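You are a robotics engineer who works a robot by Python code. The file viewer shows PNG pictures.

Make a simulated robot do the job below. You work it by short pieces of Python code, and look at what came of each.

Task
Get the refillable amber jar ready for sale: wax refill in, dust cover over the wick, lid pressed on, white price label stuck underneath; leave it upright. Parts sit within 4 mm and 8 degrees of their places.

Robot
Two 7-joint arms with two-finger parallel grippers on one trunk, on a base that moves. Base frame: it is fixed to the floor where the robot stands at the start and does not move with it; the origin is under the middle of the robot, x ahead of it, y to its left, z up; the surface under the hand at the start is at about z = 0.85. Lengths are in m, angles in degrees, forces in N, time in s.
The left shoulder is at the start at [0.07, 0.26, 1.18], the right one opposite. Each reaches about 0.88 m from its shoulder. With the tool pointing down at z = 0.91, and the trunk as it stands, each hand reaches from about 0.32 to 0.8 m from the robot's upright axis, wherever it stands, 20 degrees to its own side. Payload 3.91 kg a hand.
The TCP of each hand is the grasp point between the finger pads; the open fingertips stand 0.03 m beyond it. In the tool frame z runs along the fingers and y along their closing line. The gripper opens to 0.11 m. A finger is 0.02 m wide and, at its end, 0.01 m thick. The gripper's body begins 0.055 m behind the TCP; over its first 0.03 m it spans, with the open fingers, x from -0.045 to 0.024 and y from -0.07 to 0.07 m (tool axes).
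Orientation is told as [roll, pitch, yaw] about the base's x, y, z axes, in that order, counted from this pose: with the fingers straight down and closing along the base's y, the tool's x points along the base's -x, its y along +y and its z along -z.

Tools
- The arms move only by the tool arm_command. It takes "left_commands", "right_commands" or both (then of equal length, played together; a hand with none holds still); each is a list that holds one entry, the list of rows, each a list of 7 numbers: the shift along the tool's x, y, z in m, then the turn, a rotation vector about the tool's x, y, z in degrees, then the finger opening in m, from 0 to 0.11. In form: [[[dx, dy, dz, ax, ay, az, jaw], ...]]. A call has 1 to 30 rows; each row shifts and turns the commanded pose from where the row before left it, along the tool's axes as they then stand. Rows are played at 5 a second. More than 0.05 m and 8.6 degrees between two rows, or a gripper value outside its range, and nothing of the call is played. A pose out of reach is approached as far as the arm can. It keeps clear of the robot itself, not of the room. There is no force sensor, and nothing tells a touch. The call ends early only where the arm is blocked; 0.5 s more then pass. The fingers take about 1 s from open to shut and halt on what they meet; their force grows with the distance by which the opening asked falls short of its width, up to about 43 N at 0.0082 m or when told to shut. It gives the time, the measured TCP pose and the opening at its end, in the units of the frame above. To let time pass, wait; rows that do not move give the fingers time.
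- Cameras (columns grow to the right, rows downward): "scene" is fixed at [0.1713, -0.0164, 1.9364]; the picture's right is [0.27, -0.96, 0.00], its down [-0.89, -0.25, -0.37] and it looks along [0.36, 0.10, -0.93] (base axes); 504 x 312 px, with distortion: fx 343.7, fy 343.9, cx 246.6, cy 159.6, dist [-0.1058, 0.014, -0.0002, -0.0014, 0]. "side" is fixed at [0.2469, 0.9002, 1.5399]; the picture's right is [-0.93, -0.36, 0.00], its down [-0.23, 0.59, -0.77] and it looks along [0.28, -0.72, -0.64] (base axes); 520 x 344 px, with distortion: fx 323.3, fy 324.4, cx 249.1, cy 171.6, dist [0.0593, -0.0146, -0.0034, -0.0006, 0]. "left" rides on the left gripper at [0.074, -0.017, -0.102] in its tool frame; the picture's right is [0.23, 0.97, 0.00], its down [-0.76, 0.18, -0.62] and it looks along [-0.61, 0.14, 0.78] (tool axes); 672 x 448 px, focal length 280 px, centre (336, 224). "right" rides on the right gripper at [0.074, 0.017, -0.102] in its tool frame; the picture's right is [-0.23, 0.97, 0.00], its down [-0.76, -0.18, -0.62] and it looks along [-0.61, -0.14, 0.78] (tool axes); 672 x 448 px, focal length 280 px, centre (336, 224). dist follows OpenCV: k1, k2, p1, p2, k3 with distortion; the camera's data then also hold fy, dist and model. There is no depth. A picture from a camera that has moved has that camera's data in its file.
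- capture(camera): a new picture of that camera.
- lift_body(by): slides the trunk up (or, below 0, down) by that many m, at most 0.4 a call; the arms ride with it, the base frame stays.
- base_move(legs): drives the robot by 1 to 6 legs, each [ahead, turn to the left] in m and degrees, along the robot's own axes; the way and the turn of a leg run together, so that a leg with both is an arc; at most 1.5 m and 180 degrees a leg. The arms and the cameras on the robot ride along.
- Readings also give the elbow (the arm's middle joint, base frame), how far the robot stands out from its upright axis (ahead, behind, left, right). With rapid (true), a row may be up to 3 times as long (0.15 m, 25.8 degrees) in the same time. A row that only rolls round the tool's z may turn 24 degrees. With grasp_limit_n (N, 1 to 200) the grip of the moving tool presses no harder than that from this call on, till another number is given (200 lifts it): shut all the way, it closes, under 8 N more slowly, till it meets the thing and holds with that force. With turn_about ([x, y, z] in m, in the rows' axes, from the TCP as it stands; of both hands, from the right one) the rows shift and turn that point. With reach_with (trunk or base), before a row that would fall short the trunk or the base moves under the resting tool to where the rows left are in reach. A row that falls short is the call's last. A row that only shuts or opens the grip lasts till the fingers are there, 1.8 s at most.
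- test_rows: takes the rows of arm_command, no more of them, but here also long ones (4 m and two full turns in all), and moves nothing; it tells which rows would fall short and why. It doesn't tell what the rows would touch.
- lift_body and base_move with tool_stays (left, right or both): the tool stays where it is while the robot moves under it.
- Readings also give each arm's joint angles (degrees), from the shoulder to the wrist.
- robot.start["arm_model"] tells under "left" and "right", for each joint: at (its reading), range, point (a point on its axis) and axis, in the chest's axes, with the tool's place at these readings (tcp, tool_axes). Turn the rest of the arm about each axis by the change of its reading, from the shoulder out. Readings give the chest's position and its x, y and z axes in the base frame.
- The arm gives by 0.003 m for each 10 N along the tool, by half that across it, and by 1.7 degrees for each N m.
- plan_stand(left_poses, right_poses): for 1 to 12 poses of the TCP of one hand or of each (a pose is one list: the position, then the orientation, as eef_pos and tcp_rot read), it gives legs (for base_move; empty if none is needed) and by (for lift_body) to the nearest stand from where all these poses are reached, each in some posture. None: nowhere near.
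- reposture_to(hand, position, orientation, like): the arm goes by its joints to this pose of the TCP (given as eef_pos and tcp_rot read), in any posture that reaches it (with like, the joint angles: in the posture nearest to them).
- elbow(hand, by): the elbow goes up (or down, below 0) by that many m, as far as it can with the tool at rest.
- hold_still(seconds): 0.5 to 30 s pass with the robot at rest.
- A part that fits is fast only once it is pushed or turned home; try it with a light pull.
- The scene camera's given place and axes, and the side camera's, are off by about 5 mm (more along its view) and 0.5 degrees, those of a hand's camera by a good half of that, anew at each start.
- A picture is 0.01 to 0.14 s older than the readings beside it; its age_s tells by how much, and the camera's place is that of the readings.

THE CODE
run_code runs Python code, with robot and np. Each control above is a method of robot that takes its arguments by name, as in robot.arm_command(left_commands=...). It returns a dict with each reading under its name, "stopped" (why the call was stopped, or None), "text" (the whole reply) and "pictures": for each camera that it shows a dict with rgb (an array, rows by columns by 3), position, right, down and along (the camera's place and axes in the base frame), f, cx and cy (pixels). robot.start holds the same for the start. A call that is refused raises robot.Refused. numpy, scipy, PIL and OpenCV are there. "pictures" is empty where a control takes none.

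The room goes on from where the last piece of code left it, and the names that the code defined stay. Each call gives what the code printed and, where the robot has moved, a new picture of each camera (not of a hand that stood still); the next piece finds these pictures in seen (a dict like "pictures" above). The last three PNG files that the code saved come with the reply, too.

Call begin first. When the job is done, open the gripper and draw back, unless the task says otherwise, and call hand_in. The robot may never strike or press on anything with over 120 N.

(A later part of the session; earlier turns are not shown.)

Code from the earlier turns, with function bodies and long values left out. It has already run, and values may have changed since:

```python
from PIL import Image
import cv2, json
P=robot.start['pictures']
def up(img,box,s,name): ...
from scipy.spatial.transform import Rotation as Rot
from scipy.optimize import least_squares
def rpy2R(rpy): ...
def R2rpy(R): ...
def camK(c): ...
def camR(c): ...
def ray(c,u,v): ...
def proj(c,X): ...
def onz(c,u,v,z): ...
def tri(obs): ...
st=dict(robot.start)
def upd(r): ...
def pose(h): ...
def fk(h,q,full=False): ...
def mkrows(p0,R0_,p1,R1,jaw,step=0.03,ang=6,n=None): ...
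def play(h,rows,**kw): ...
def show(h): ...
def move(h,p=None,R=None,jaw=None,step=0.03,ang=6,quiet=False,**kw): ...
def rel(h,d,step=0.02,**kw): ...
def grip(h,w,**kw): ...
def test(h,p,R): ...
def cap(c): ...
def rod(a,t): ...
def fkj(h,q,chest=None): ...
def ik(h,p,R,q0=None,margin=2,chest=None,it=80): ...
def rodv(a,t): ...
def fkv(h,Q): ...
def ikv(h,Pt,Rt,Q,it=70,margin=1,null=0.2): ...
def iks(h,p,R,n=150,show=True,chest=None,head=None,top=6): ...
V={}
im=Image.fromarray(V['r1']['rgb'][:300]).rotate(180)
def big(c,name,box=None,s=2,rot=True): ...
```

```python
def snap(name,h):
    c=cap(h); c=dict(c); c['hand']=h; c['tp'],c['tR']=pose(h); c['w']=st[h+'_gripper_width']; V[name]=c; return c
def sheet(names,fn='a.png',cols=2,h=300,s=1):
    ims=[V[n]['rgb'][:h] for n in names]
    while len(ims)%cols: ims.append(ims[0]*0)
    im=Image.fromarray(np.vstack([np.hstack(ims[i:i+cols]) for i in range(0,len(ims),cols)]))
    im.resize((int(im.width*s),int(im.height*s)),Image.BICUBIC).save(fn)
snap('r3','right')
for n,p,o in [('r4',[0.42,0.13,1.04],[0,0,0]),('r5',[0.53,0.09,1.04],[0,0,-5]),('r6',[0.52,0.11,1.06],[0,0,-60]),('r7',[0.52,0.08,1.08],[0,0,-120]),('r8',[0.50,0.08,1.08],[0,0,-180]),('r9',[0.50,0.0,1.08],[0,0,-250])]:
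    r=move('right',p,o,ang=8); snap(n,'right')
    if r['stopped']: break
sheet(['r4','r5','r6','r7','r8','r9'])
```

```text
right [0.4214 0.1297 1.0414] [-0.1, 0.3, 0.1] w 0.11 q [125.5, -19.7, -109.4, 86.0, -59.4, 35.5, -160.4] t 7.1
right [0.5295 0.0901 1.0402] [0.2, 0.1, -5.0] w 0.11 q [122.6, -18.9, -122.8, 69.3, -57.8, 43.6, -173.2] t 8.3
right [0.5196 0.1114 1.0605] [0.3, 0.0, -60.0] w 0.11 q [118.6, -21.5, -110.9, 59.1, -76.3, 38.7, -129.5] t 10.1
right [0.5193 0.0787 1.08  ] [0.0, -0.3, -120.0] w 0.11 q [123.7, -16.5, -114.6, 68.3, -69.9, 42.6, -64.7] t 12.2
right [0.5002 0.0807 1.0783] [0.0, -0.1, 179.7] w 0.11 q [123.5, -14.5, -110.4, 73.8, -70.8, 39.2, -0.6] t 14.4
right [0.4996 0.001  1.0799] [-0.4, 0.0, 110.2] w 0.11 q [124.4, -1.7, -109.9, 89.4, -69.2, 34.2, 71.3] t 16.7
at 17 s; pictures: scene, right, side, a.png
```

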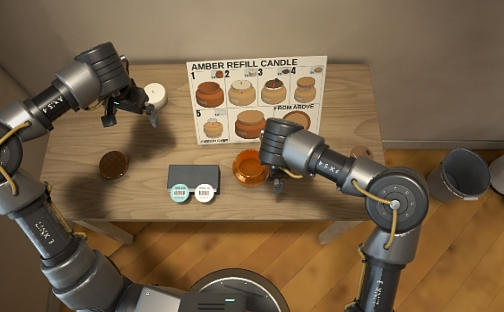

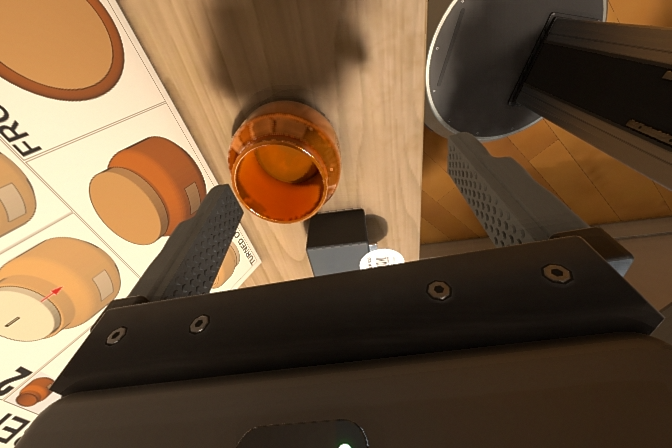

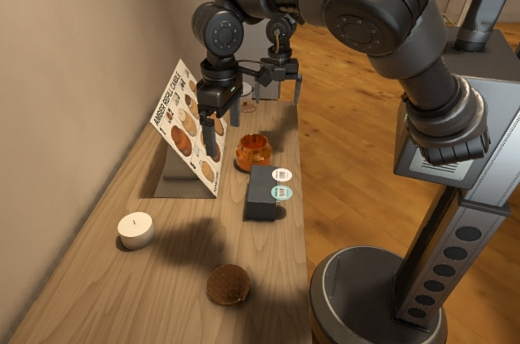

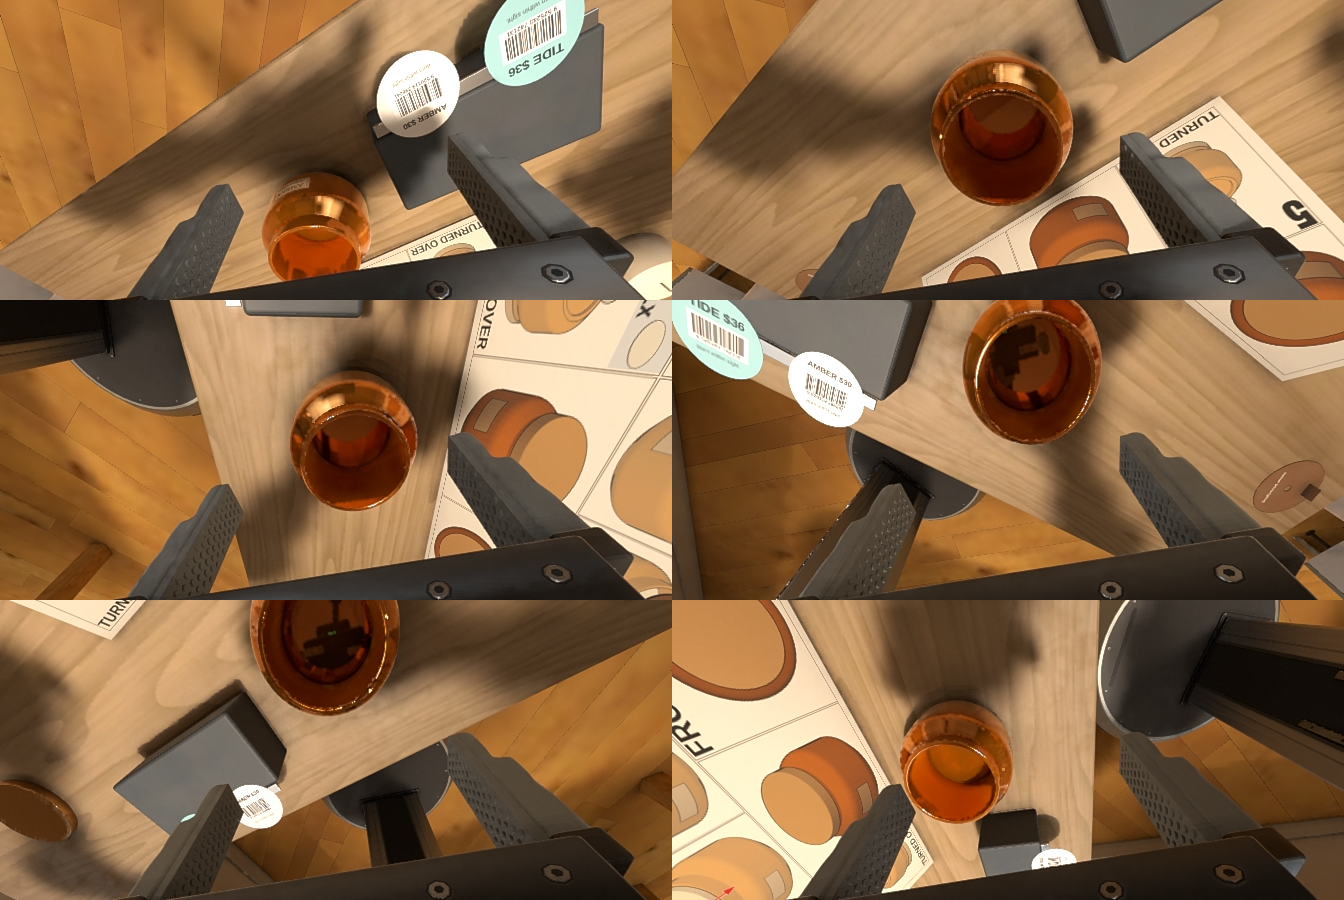

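```python
# nominal mounts from the camera data
MOUNT={}
def nominal(h):
    c=P[h]; p=np.array(robot.start[h+'_eef_pos']); R=rpy2R(robot.start[h+'_tcp_rot'])
    return R.T@(c['position']-p), camR(c)@R
for n in V:
    c=V[n]
    if 'tp' in c: print(n,c['tR'].T@(c['position']-c['tp']),np.round(np.degrees(Rot.from_matrix((camR(c)@c['tR'])@nominal('right')[1].T).as_rotvec()),2))
def fingermask(c):
    m=np.ones((448,672),np.uint8)
    if c.get('hand','right')=='right':
        polys=[[(0,320),(90,300),(205,178),(235,178),(250,212),(220,290),(490,243),(440,175),(442,128),(475,128),(600,222),(672,250),(672,448),(0,448)]]
    else:
        polys=[[(0,260),(80,222),(205,132),(236,132),(236,175),(195,238),(450,278),(418,212),(432,178),(460,182),(545,290),(672,320),(672,448),(0,448)]]
    cv2.fillPoly(m,[np.array(p) for p in polys],0); return m
def warp(c,O,ex,ey,W,H,res,mask=None):
    g=np.stack(np.meshgrid(np.arange(W),np.arange(H)),-1).reshape(-1,2)*res
    X=O+g[:,:1]*ex+g[:,1:]*ey
    Y=(X-c['position'])@camR(c).T
    if 'dist' in c: uv=proj(c,X)
    else: uv=np.c_[Y[:,0]/Y[:,2]*c['f']+c['cx'],Y[:,1]/Y[:,2]*c['f']+c['cy']]
    uv[Y[:,2]<0.01]=-10
    uv=uv.reshape(H,W,2).astype(np.float32)
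    im=cv2.remap(c['rgb'],uv[...,0],uv[...,1],cv2.INTER_CUBIC)
    m=cv2.remap(np.ones(c['rgb'].shape[:2],np.uint8) if mask is None else mask,uv[...,0],uv[...,1],cv2.INTER_NEAREST)
    return im,m,uv
def hp(im):
    g=np.log(cv2.cvtColor(im,cv2.COLOR_RGB2GRAY).astype(np.float32)+8); return cv2.GaussianBlur(g,(0,0),0.8)-cv2.GaussianBlur(g,(0,0),5)
def planematch(names,O,ex,ey,W,H,res,win=14,srch=12,thr=0.8,nf=250):
    Ws={n:warp(V[n],O,ex,ey,W,H,res,fingermask(V[n])) for n in names}; Hs={n:hp(Ws[n][0]) for n in names}
    k=2*(win+srch)+1; Ms={n:cv2.erode(Ws[n][1],np.ones((k,k),np.uint8),borderValue=0) for n in names}
    tracks=[]
    for a in names:
        pts=cv2.goodFeaturesToTrack(Hs[a],nf,0.01,14,mask=Ms[a],blockSize=13)
        if pts is None: continue
        for x,y in pts[:,0].astype(int):
            T=Hs[a][y-win:y+win+1,x-win:x+win+1]; tr=[(a,*Ws[a][2][y,x])]
            for b in names:
                if b==a or not Ms[b][y,x]: continue
                r=cv2.matchTemplate(Hs[b][y-win-srch:y+win+srch+1,x-win-srch:x+win+srch+1],T,cv2.TM_CCOEFF_NORMED)
                _,mx,_,(i,j)=cv2.minMaxLoc(r)
                if mx<thr or min(i,j)<1 or max(i,j)>=2*srch: continue
                gx=(r[j,i+1]-r[j,i-1])/2;gy=(r[j+1,i]-r[j-1,i])/2
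                Hh=np.array([[r[j,i+1]-2*mx+r[j,i-1],(r[j+1,i+1]+r[j-1,i-1]-r[j+1,i-1]-r[j-1,i+1])/4],[0,r[j+1,i]-2*mx+r[j-1,i]]]);Hh[1,0]=Hh[0,1]
                ev=np.linalg.eigvalsh(-Hh)
                if ev[0]<0.015: continue
                d=-np.linalg.solve(Hh,[gx,gy])
                if np.abs(d).max()>1: continue
                X=O+(x+i-srch+d[0])*res*ex+(y+j-srch+d[1])*res*ey
                tr.append((b,*proj(V[b],X)[0]))
            if len(tr)>1: tracks.append((O+x*res*ex+y*res*ey,tr))
    return tracks,Ws
names=['r1','r2','r3','r4','r5','r6','r7','r8','r9']
for n in names: V[n].setdefault('hand','right')
tt,Ws=planematch(names,np.array([0.85,0.5,0.85]),np.array([0,-1.,0]),np.array([-1.,0,0]),900,600,0.001,thr=0.75)
BL=np.array([0.5936,0.279,0.8576]);TL=np.array([0.7366,0.327,1.1166]);TR=np.array([0.8776,-0.0672,1.1164])
ex=(TR-TL)/np.linalg.norm(TR-TL);ey=(BL-TL);ey-=ex*(ey@ex);ey/=np.linalg.norm(ey)
tc,Wc=planematch(names,TL-0.03*ex-0.03*ey,ex,ey,480,360,0.001)
print(len(tt),len(tc))
Image.fromarray(np.vstack([np.hstack([Wc[n][0] for n in names[i:i+3]]) for i in (0,3,6)])).save('a.png')
```

```text
r3 [ 0.0725  0.0175 -0.1036] [ 0.09  0.03 -0.06]
r4 [ 0.0723  0.0172 -0.1015] [ 0.02  0.02 -0.17]
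r5 [ 0.0729  0.0159 -0.1036] [ 0.13  0.08 -0.06]
r6 [ 0.0728  0.0181 -0.1024] [ 0.08  0.1  -0.02]
r7 [ 0.0748  0.0168 -0.1017] [ 0.06  0.05 -0.17]
r8 [ 0.0734  0.0166 -0.1026] [0.16 0.03 0.06]
r9 [ 0.0748  0.0168 -0.1027] [ 0.   -0.01 -0.05]
62 57
at 17 s; pictures: a.png
```

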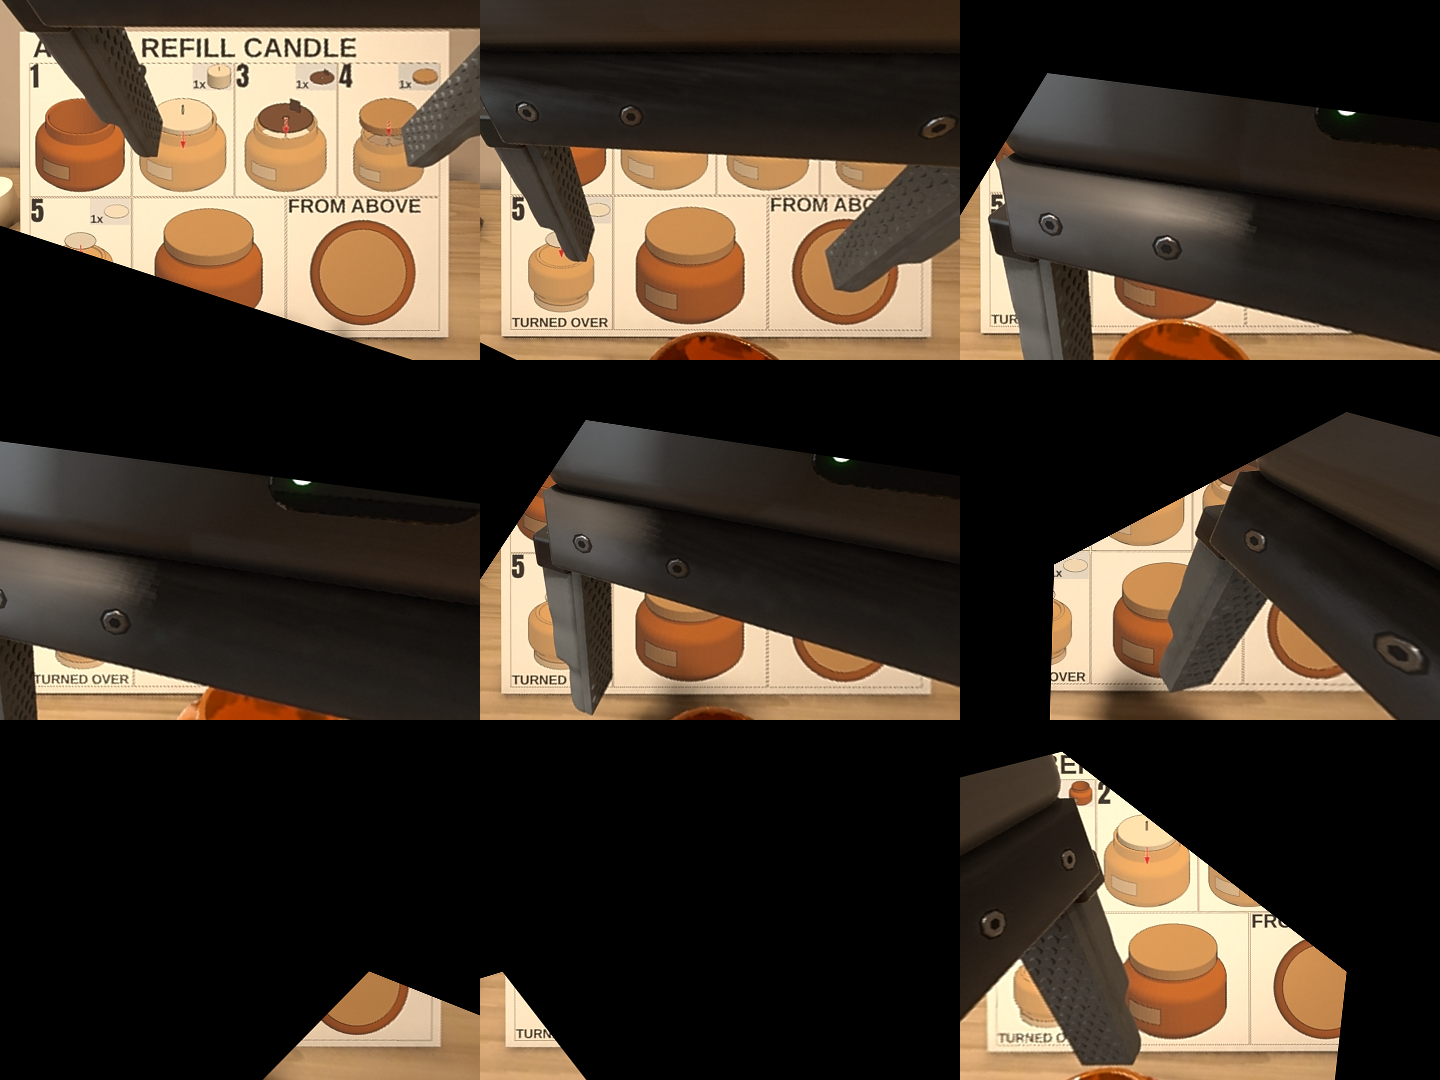

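```python
tt,Ws=planematch(names,np.array([0.85,0.5,0.85]),np.array([0,-1.,0]),np.array([-1.,0,0]),900,600,0.001,thr=0.65,srch=9,win=12,nf=600)
tc,Wc=planematch(names,TL-0.03*ex-0.03*ey,ex,ey,480,360,0.001,win=9,srch=8,thr=0.75)
tl,Wl=planematch(names,np.array([0.48,0.32,0.926]),np.array([0,-1.,0]),np.array([-1.,0,0]),400,300,0.0005,win=16,srch=16,thr=0.6)
print(len(tt),len(tc),len(tl))
CAL={'left':np.zeros(6),'right':np.zeros(6),'scene':np.zeros(6),'side':np.zeros(6)}
def cor(c,x=None,h=None):
    if x is None: x=CAL[h or c['hand']]
    d=dict(c); Rc=camR(c); d['position']=c['position']+Rc.T@x[:3]; Rn=Rot.from_rotvec(x[3:]).as_matrix()@Rc
    d['right'],d['down'],d['along']=Rn; return d
def pin(c,X):
    Y=(np.atleast_2d(X)-c['position'])@camR(c).T; return np.c_[Y[:,0]/Y[:,2]*c['f']+c['cx'],Y[:,1]/Y[:,2]*c['f']+c['cy']]
def ba(tracks,names,pervw=0,tab=None):
    obs={n:[] for n in names}
    for i,(X,tr) in enumerate(tracks):
        for n,u,v in tr: obs[n].append((i,u,v))
    obs={n:np.array(o) for n,o in obs.items() if len(o)}; N=len(tracks)
    def solve(x):
        cs={}
        for k,n in enumerate(obs):
            cs[n]=cor(V[n],x[:6]+(x[6+6*k:12+6*k] if pervw else 0))
        A=np.zeros((N,3,3));b=np.zeros((N,3))
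        for n,o in obs.items():
            c=cs[n]; r=np.c_[(o[:,1]-c['cx'])/c['f'],(o[:,2]-c['cy'])/c['f'],np.ones(len(o))]@camR(c); r/=np.linalg.norm(r,axis=1)[:,None]
            M=np.eye(3)-r[:,:,None]*r[:,None,:]; i=o[:,0].astype(int); A[i]+=M; b[i]+=M@c['position']
        X=np.linalg.solve(A+1e-9*np.eye(3),b[...,None])[...,0]
        return X,{n:pin(cs[n],X[o[:,0].astype(int)])-o[:,1:] for n,o in obs.items()}
    def f(x):
        X,res=solve(x); r=[np.concatenate([v.ravel() for v in res.values()])/0.3, x[:3]/0.003,x[3:6]/0.005]
        if pervw: r.append((x[6:].reshape(-1,6)/np.array([pervw]*3+[pervw*2]*3)).ravel())
        if tab: r.append((X[:tab,2]-np.median(X[:tab,2]))/0.001)
        return np.concatenate(r)
    x0=np.zeros(6+(6*len(obs) if pervw else 0))
    s=least_squares(f,x0,loss='soft_l1',x_scale=0.001,max_nfev=60)
    X,res=solve(s.x)
    print('mount',s.x[:3]*1000,np.degrees(s.x[3:6]),'sd',np.sqrt(np.diag(np.linalg.inv(s.jac.T@s.jac)))[:6]*1000)
    print({n:(len(v),round(float(np.median(np.linalg.norm(v,axis=1))),2)) for n,v in res.items()})
    if pervw: print(np.round(s.x[6:].reshape(-1,6)*1000,2))
    if tab: print('table z',np.percentile(X[:tab,2],[25,50,75]))
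    return s.x,X
x,X=ba(tt+tc+tl,names,0,len(tt))
x2,X=ba(tt+tc+tl,names,0.0007,len(tt))
print(np.percentile(X[-len(tl):,2],[25,50,75]))
```

```text
83 79 56
mount [ 1.0085 -1.14    5.0655] [ 0.3872 -0.0052  0.1269] sd [0.1384 0.2218 0.1033 0.6304 0.4309 0.2765]
{'r1': (45, 0.46), 'r2': (115, 0.42), 'r3': (33, 0.62), 'r4': (60, 0.28), 'r5': (83, 0.44), 'r6': (43, 0.23), 'r7': (65, 0.42), 'r8': (39, 0.85), 'r9': (70, 0.38)}
table z [0.8577 0.8621 0.869 ]
mount [0.3118 7.366  3.7252] [ 0.197   0.0129 -0.2721] sd [0.5544 2.1583 1.3436 1.3274 2.4468 2.6826]
{'r1': (45, 0.16), 'r2': (115, 0.15), 'r3': (33, 0.22), 'r4': (60, 0.16), 'r5': (83, 0.23), 'r6': (43, 0.12), 'r7': (65, 0.24), 'r8': (39, 0.25), 'r9': (70, 0.18)}
[[ 1.42 -0.48  0.28 -0.68 -0.1  -1.06]
 [ 0.27  0.2  -0.7   7.82  1.01  4.06]
 [ 0.74  0.75 -0.39 -2.14 -0.61 -2.12]
 [-2.02  1.37  0.45  5.44 -0.82  3.61]
 [-0.78 -1.2  -1.58 -1.12 -0.89  2.21]
 [-0.57 -0.37  0.31  1.02  3.62  0.2 ]
 [ 0.17  0.12  3.22 -0.42  6.75 -1.16]
 [ 0.86 -1.72 -0.98 -0.12 -1.01 -0.26]
 [-0.61  2.93  0.99 -0.15 -0.59 -1.88]]
table z [0.8814 0.8866 0.8916]
[0.9424 0.9428 0.943 ]
at 17 s; pictures: none, as the robot has not moved
```

```python
def toolcam(h):
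    ps=[];Rs=[]
    for c in V.values():
        if c.get('hand')==h and 'tp' in c: ps.append(c['tR'].T@(c['position']-c['tp']));Rs.append(camR(c)@c['tR'])
    Rm=Rot.from_matrix(Rs).mean().as_matrix(); return dict(position=np.mean(ps,0),right=Rm[0],down=Rm[1],along=Rm[2],f=280.2,cx=336,cy=224,hand=h)
tcR=toolcam('right'); print(tcR)
tips=np.array([[sx*0.01,sy*0.055,0.03] for sy in (-1,1) for sx in (1,-1)])
print(pin(tcR,tips))
im=V['r3']['rgb']
a=Image.fromarray(im).crop((195,170,265,240)).resize((700,700),Image.BICUBIC);b=Image.fromarray(V['r5']['rgb']).crop((430,120,500,190)).resize((700,700),Image.BICUBIC)
Image.fromarray(np.hstack([np.array(a),np.array(b)])).save('a.png')
ims=[]
for n in names:
    im=V[n]['rgb'].copy()
    for T,col in ((tt,(255,0,0)),(tc,(0,0,255)),(tl,(0,255,0))):
        for X,tr in T:
            for m,u,v in tr:
                if m==n: cv2.circle(im,(int(u),int(v)),2,col,-1)
    ims.append(im[:310])
Image.fromarray(np.vstack([np.hstack(ims[i:i+3]) for i in (0,3,6)])).save('b.png')
```

```text
{'position': array([ 0.0734,  0.017 , -0.1026]), 'right': array([-0.2277,  0.9737,  0.0002]), 'down': array([-0.7618, -0.178 , -0.6229]), 'along': array([-0.6065, -0.1421,  0.7823]), 'f': 280.2, 'cx': 336, 'cy': 224, 'hand': 'right'}
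[[233.6895 184.4366]
 [248.9925 213.3058]
 [441.4807 139.7919]
 [441.459  175.329 ]]
at 17 s; pictures: a.png
```

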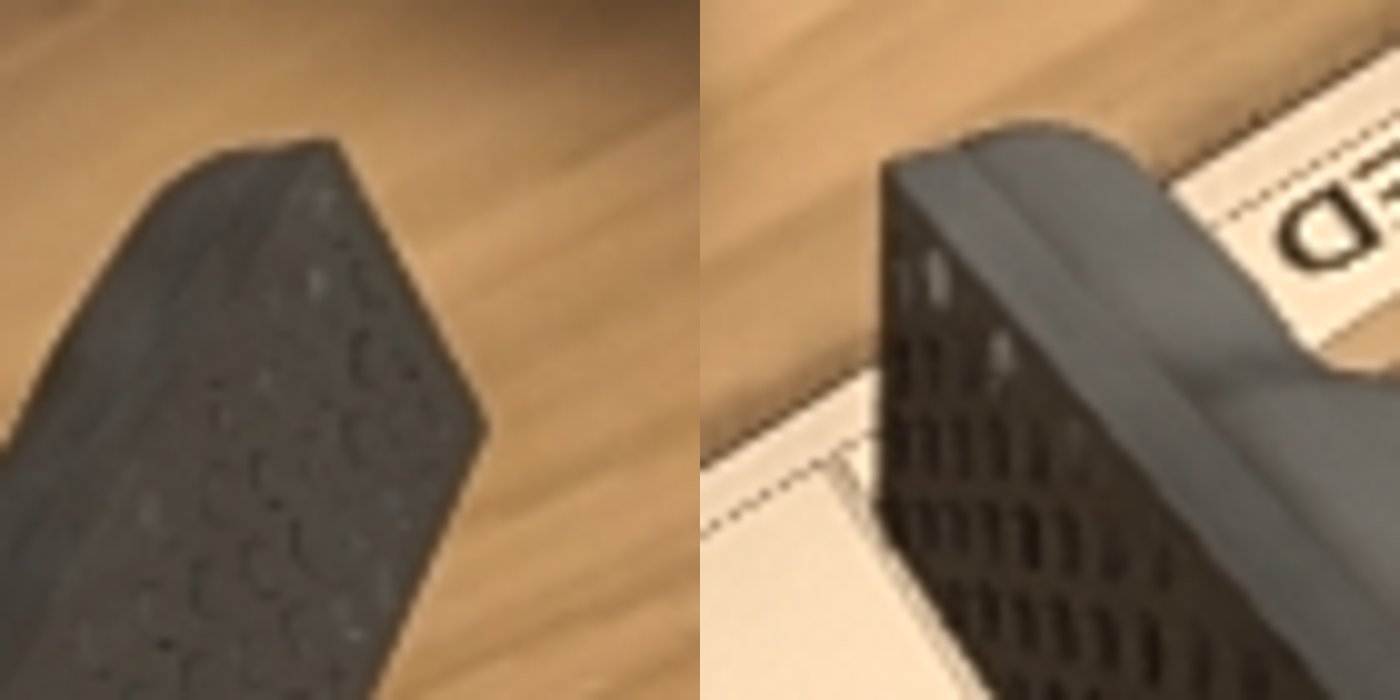

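View /workdir/runs/start0/b.png

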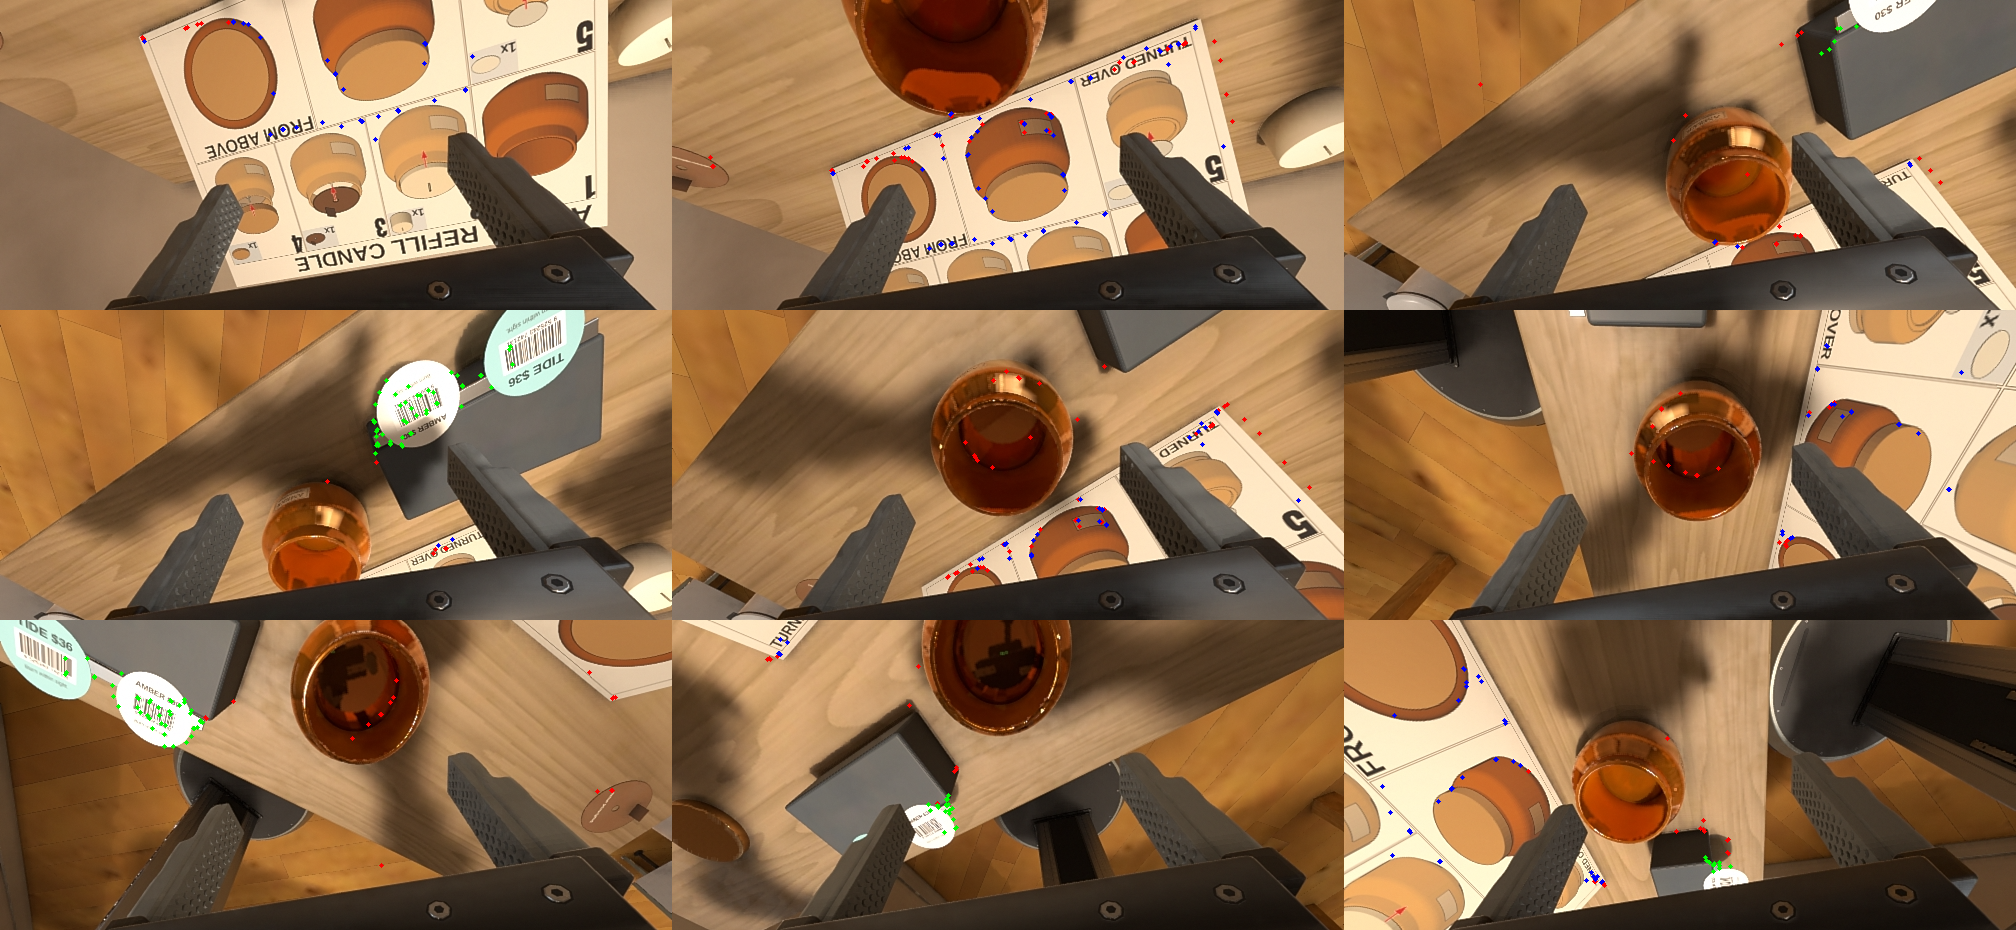

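```python
TIP={'right':(tips,np.array([(228.3,184),(243.8,213),(448.2,136.3),(448,171)])-0.5)}
def ba(tracks,names,pervw=0,h='right',wt=1.0,x0m=None):
    obs={n:[] for n in names}
    for i,(X,tr) in enumerate(tracks):
        for n,u,v in tr: obs[n].append((i,u,v))
    obs={n:np.array(o) for n,o in obs.items() if len(o)}; N=len(tracks); tcam=toolcam(h)
    def solve(x):
        cs={n:cor(V[n],x[:6]+(x[6+6*k:12+6*k] if pervw else 0)) for k,n in enumerate(obs)}
        A=np.zeros((N,3,3));b=np.zeros((N,3))
        for n,o in obs.items():
            c=cs[n]; r=np.c_[(o[:,1]-c['cx'])/c['f'],(o[:,2]-c['cy'])/c['f'],np.ones(len(o))]@camR(c); r/=np.linalg.norm(r,axis=1)[:,None]
            M=np.eye(3)-r[:,:,None]*r[:,None,:]; i=o[:,0].astype(int); A[i]+=M; b[i]+=M@c['position']
        X=np.linalg.solve(A+1e-9*np.eye(3),b[...,None])[...,0]
        return X,{n:pin(cs[n],X[o[:,0].astype(int)])-o[:,1:] for n,o in obs.items()}
    def f(x):
        X,res=solve(x); e=np.concatenate([v.ravel() for v in res.values()])/0.4
        r=[np.sign(e)*np.sqrt(np.log1p(e**2)), x[:3]/0.004,x[3:6]/0.005]
        if pervw: r.append((x[6:].reshape(-1,6)/np.array([pervw]*3+[pervw*2]*3)).ravel())
        if wt: r.append((pin(cor(tcam,x[:6]),TIP[h][0])-TIP[h][1]).ravel()*wt)
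        return np.concatenate(r)
    s=least_squares(f,np.zeros(6+(6*len(obs) if pervw else 0)),x_scale=0.001,max_nfev=60)
    X,res=solve(s.x)
    print('mount',s.x[:3]*1000,np.degrees(s.x[3:6]),'sd',np.sqrt(np.diag(np.linalg.inv(s.jac.T@s.jac)))[:6]*1000)
    print({n:(len(v),round(float(np.median(np.linalg.norm(v,axis=1))),2)) for n,v in res.items()})
    if h in TIP: print('tips',(pin(cor(tcam,s.x[:6]),TIP[h][0])-TIP[h][1]).ravel())
    if pervw: print('perview rms',np.sqrt((s.x[6:].reshape(-1,6)**2).mean(0))*1000)
    return s.x,X
tl2=[t for t in tl if np.linalg.norm(t[0][:2]-[0.417,0.189])<0.024]
print(len(tl2))
for pv,wt in [(0,0),(0.0005,0),(0,1),(0.0005,1)]:
    x,X=ba(tc+tl2,names,pv,wt=wt); print('label z',np.percentile(X[-len(tl2):,2],[25,50,75]));print()
```

```text
19
mount [ 2.1579 -0.7504  5.4798] [0.135  0.1641 0.2397] sd [0.2405 0.3287 0.1537 0.8446 0.7042 0.4609]
{'r1': (37, 0.36), 'r2': (69, 0.34), 'r3': (6, 0.49), 'r4': (21, 0.05), 'r5': (34, 0.19), 'r6': (22, 0.15), 'r7': (19, 0.05), 'r8': (8, 1.49), 'r9': (42, 0.24)}
tips [-0.9872 -0.1956 -0.1817  0.7178 -5.0669  1.7051 -5.0608  4.1442]
label z [0.9242 0.9244 0.9245]

mount [ 0.603  -0.2319  4.8889] [ 0.1874 -0.0308 -0.0054] sd [0.5859 1.0273 0.7443 1.2461 1.7912 1.6183]
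{'r1': (37, 0.1), 'r2': (69, 0.08), 'r3': (6, 0.12), 'r4': (21, 0.03), 'r5': (34, 0.08), 'r6': (22, 0.06), 'r7': (19, 0.03), 'r8': (8, 0.14), 'r9': (42, 0.08)}
tips [ 1.1248 -0.8688  1.7896 -0.026  -3.6606  0.3646 -3.7478  2.6817]
perview rms [0.2895 0.3096 0.2068 0.4784 0.5882 0.4903]
label z [0.925  0.9251 0.9252]

mount [1.4399 0.0573 5.6297] [0.0769 0.0743 0.1995] sd [0.2141 0.2465 0.1511 0.8138 0.6652 0.4377]
{'r1': (37, 0.36), 'r2': (69, 0.36), 'r3': (6, 0.46), 'r4': (21, 0.07), 'r5': (34, 0.19), 'r6': (22, 0.2), 'r7': (19, 0.08), 'r8': (8, 1.73), 'r9': (42, 0.17)}
tips [-0.244  -1.4325  0.5077 -0.3676 -3.9989  0.1705 -4.0936  2.7633]
label z [0.9254 0.9256 0.9257]

mount [-0.048  -0.2443  6.4513] [ 0.1518 -0.0908 -0.0694] sd [0.3781 0.3129 0.4543 1.2198 1.5857 1.3845]
{'r1': (37, 0.1), 'r2': (69, 0.08), 'r3': (6, 0.1), 'r4': (21, 0.03), 'r5': (34, 0.09), 'r6': (22, 0.06), 'r7': (19, 0.03), 'r8': (8, 0.17), 'r9': (42, 0.09)}
tips [ 0.8578 -0.9972  1.7124  0.1631 -1.4211 -0.547  -1.6909  2.2365]
perview rms [0.2443 0.3663 0.3374 0.6861 0.5519 0.6242]
label z [0.9252 0.9253 0.9254]
at 17 s; pictures: none, as the robot has not moved
```

```python
CAL['right']=np.r_[np.array([0.2,-0.2,5.8])/1000,np.radians([0.16,-0.06,-0.04])]
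def C(n): return cor(V[n])
def circ(c,r,n=120,ax=None):
    t=np.linspace(0,2*np.pi,n,endpoint=False)
    if ax is None: u,v=np.array([1.,0,0]),np.array([0,1.,0])
    else:
        ax=np.array(ax,float);ax/=np.linalg.norm(ax);u=np.cross(ax,[0.3,0.5,0.81]);u/=np.linalg.norm(u);v=np.cross(ax,u)
    return np.array(c)+r*(np.outer(np.cos(t),u)+np.outer(np.sin(t),v))
def tile(c,center,half=85,s=4,curves=(),gain=1):
    u,v=(proj(c,center)[0] if len(center)==3 else center); x0,y0=int(u-half),int(v-half)
    im=np.array(Image.fromarray(c['rgb']).crop((x0,y0,x0+2*half,y0+2*half)).resize((2*half*s,)*2,Image.BICUBIC))
    if gain!=1: im=(255*(im/255.)**(1/gain)).astype(np.uint8)
    cols=[(0,255,0),(0,255,255),(255,0,255),(0,80,255),(255,255,0),(255,0,0)]
    for k,cv in enumerate(curves):
        cv=np.atleast_2d(cv)
        for p in (proj(c,cv) if cv.shape[1]==3 else cv):
            if np.abs(p).max()<3000: cv2.circle(im,(int(round((p[0]+0.5-x0)*s-.5)),int(round((p[1]+0.5-y0)*s-.5))),1,cols[k%6],-1)
    cv2.putText(im,'%d,%d x%d'%(x0,y0,s),(4,14),0,0.5,(255,255,255),1)
    return im
def tiles(ims,fn='a.png',cols=2):
    ims=list(ims)
    while len(ims)%cols: ims.append(ims[0]*0)
    Image.fromarray(np.vstack([np.hstack(ims[i:i+cols]) for i in range(0,len(ims),cols)])).save(fn)
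def fitcirc(obs,x0,fixz=None,fixr=None):
    def f(x):
        z=x[2] if fixz is None else fixz; r=x[3] if fixr is None else fixr
        return np.array([np.linalg.norm(onz(c,u,v,z)[:2]-x[:2])-r for c,pts in obs for u,v in pts])*1000
    s=least_squares(f,x0,loss='soft_l1',f_scale=0.5,x_scale=0.001); print(s.x,'rms mm',np.sqrt(np.mean(s.fun**2)).round(2)); return s.x
J=np.array([0.553,0.073,0.935])
tiles([tile(C(n),J-[0,0,0.02],curves=[circ(J,0.042,60)],gain=1.3) for n in ['r3','r5','r6','r9']])
```

```text
at 17 s; pictures: a.png
```

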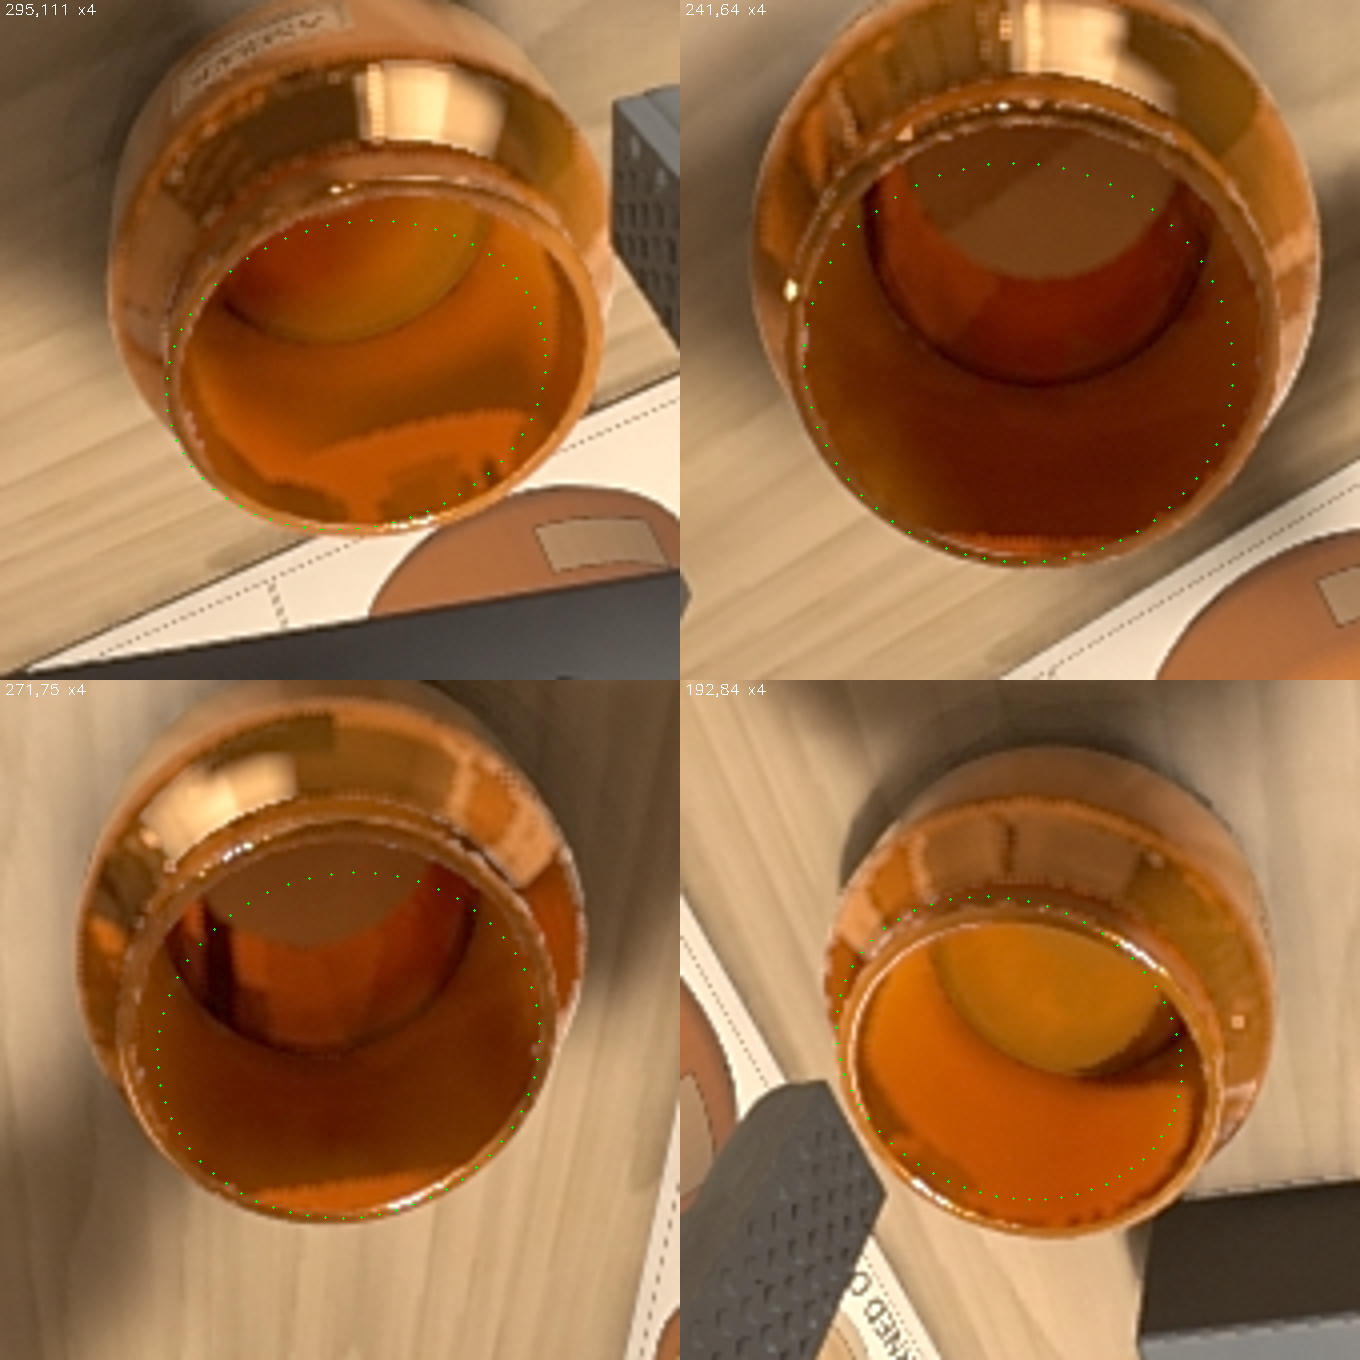

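```python
def T(x0,y0,s,pts,ox=0,oy=0): return [((u-ox)/s+x0-0.5,(v-oy)/s+y0-0.5) for u,v in pts]
outer=[(C('r3'),T(295,111,4,[(167,385),(195,470),(260,519),(350,536),(440,525),(530,480),(590,400),(603,340),(390,180)])),
(C('r5'),T(241,64,4,[(786,345),(808,440),(870,520),(950,558),(1030,569),(1140,547),(1225,485),(1272,400),(1030,108)],680,0)),
(C('r6'),T(271,75,4,[(117,1060),(150,1145),(230,1205),(330,1224),(430,1205),(510,1145),(556,1050),(340,822)],0,680)),
(C('r9'),T(192,84,4,[(838,1050),(865,1130),(940,1207),(1060,1239),(1150,1219),(1205,1160),(1224,1090),(1010,908)],680,680))]
jo=fitcirc(outer,[0.55,0.075,0.935,0.045])
inner=[(C('r3'),T(295,111,4,[(182,380),(390,194),(585,345),(235,265),(500,220)])),
(C('r5'),T(241,64,4,[(805,340),(1040,123),(1258,340),(880,170),(1190,185)],680,0)),
(C('r6'),T(271,75,4,[(135,1040),(340,841),(538,1020),(200,895),(470,880)],0,680)),
(C('r9'),T(192,84,4,[(857,1050),(1010,923),(1205,1090),(1060,1224),(1130,965)],680,680))]
ji=fitcirc(inner,jo,fixz=jo[2])
floor=[(C('r3'),T(295,111,4,[(228,305),(270,333),(330,343),(400,328),(460,290),(490,245)])),
(C('r5'),T(241,64,4,[(866,220),(885,295),(950,362),(1035,385),(1130,360),(1195,290),(1208,240)],680,0)),
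(C('r6'),T(271,75,4,[(168,950),(210,1015),(310,1055),(400,1035),(460,975),(477,910)],0,680)),
(C('r9'),T(192,84,4,[(932,945),(960,1010),(1020,1060),(1085,1078),(1150,1065)],680,680))]
jf=fitcirc(floor,[0.55,0.075,0.86,0.045])
J=jo[:3].copy()
tiles([tile(C(n),J-[0,0,0.03],curves=[circ(J,jo[3],60),circ([J[0],J[1],0.905],0.058,60),circ([J[0],J[1],0.86],0.058,60)],gain=1.3) for n in ['r3','r5','r6','r9']])
```

```text
[0.5476 0.078  0.94   0.0469] rms mm 0.93
[0.5475 0.0781 0.94   0.043 ] rms mm 0.77
[0.5477 0.078  0.8608 0.0424] rms mm 1.2
at 17 s; pictures: a.png
```

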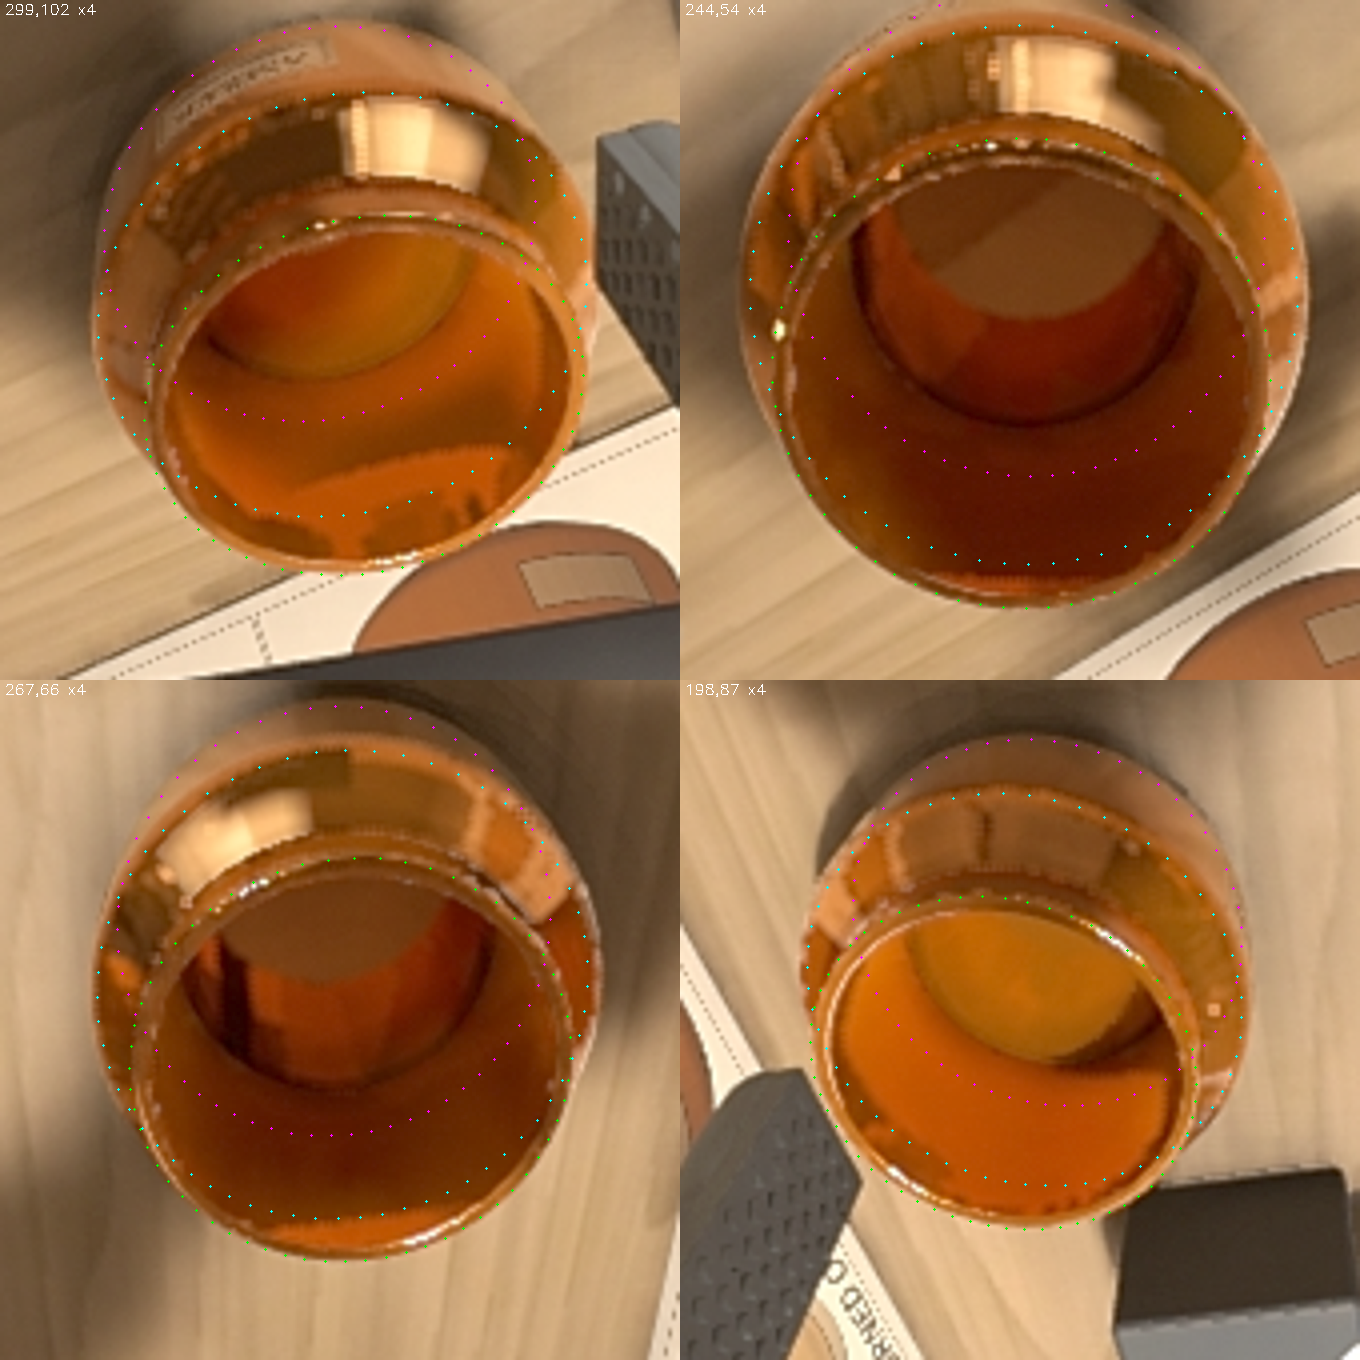

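```python
Lb=np.array([0.417,0.189,0.925])
tiles([tile(C(n),Lb,half=56,s=6,curves=[circ(Lb,0.028,40)]) for n in ['r4','r7','r8','r9']])
```

```text
at 17 s; pictures: a.png
```

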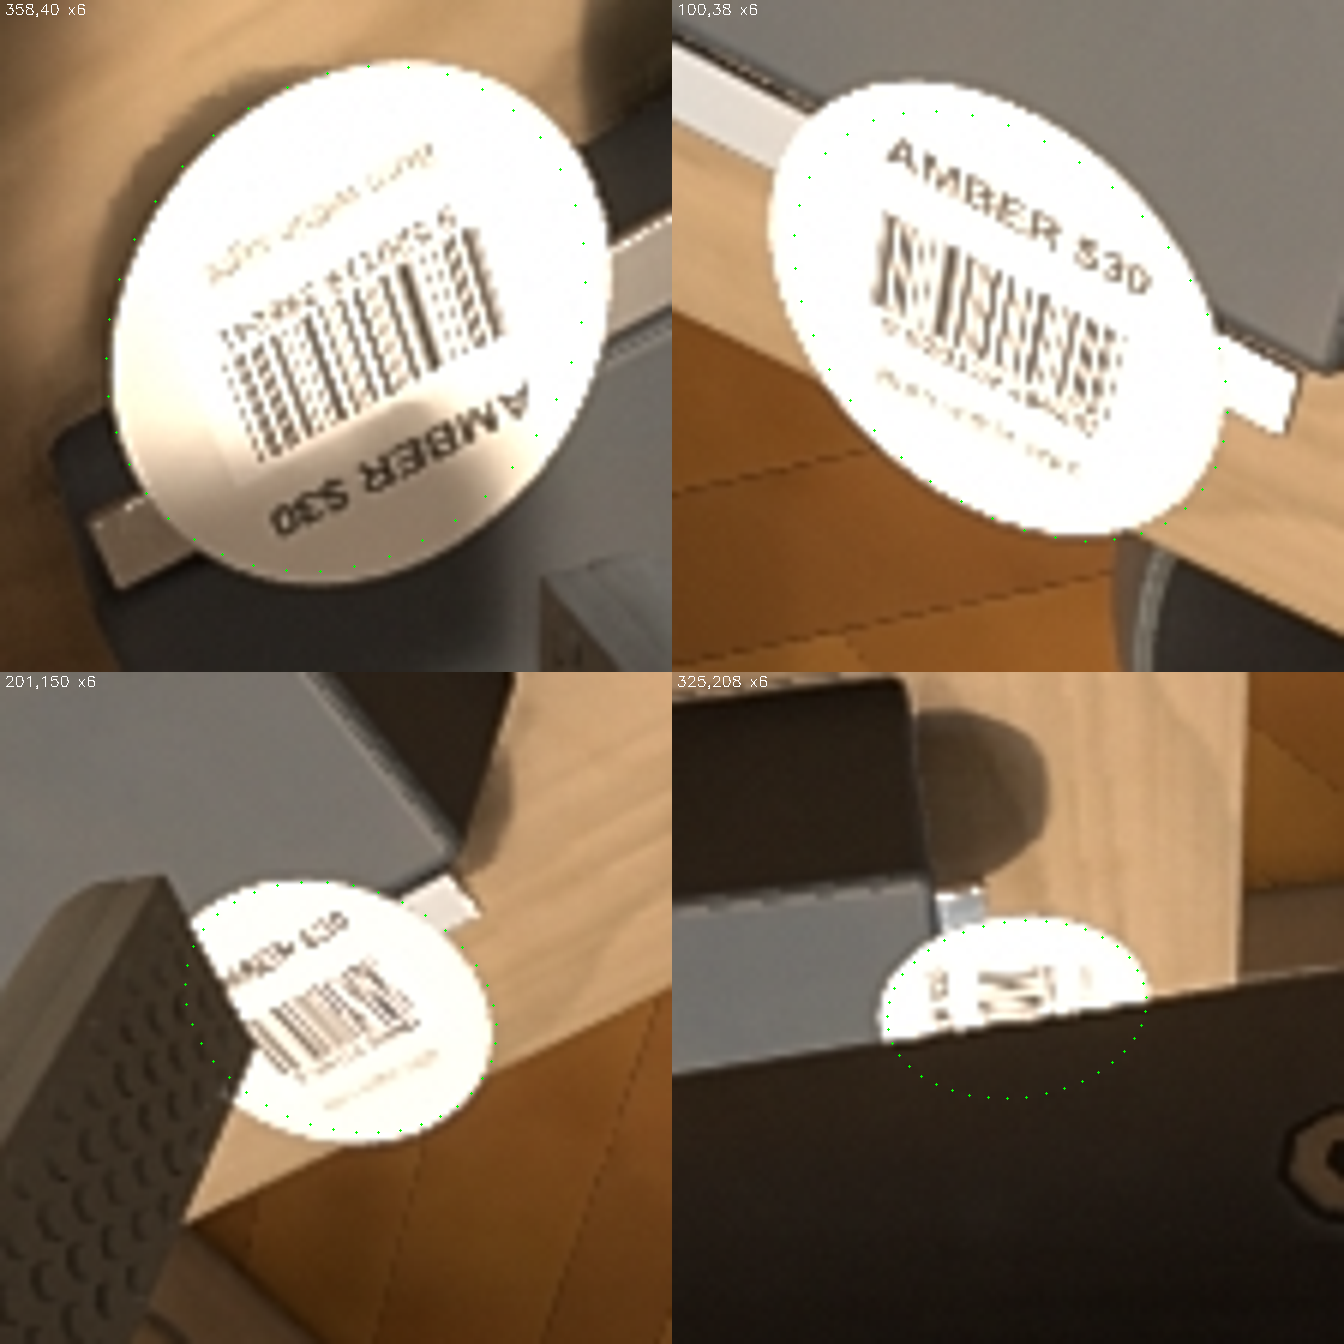

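```python
r=move('right',[0.48,-0.15,1.10],[0,0,180],ang=8)
r=upd(robot.base_move(legs=[[0,8],[0.09,0]])); print(r['text'])
test('right',[0.66,-0.27,1.0],[0,0,-90])
```

```text
right [ 0.4819 -0.1519  1.1015] [-0.2, -0.2, -179.6] w 0.11 q [135.1, 17.8, -121.8, 109.3, -60.6, 35.2, -1.7] t 19.1
clock: 21.5
left_eef_pos: [0.5297, 0.4644, 1.1822]
left_tcp_rot: [0.1, -0.1, 8.2]
left_gripper_width: 0.11
left_joint angles: [-30.4, 146.7, 35.5, 94.6, -74.0, 45.0, 134.0]
left_elbow: [0.2812, 0.4964, 1.4489]
right_eef_pos: [0.5842, -0.0705, 1.1015]
right_tcp_rot: [-0.1, -0.1, -171.6]
right_gripper_width: 0.11
right_joint angles: [135.0, 17.8, -121.7, 109.4, -60.6, 35.2, -1.6]
right_elbow: [0.4788, -0.286, 1.4266]
trunk travel left (down, up): [-0.69, 0.25]
robot x, y, heading: [0.0878, 0.0117, 8.0]
stands out: [0.58, 0.284, 0.536, 0.423]
chest position: [0.0869, 0.0123, 1.1803]
chest axes: [[0.9901, 0.1402, 0.0023], [-0.1402, 0.9901, 0.0001], [-0.0022, -0.0004, 1.0]]
every row is in reach
at 22 s; pictures: scene, right, left, side
```

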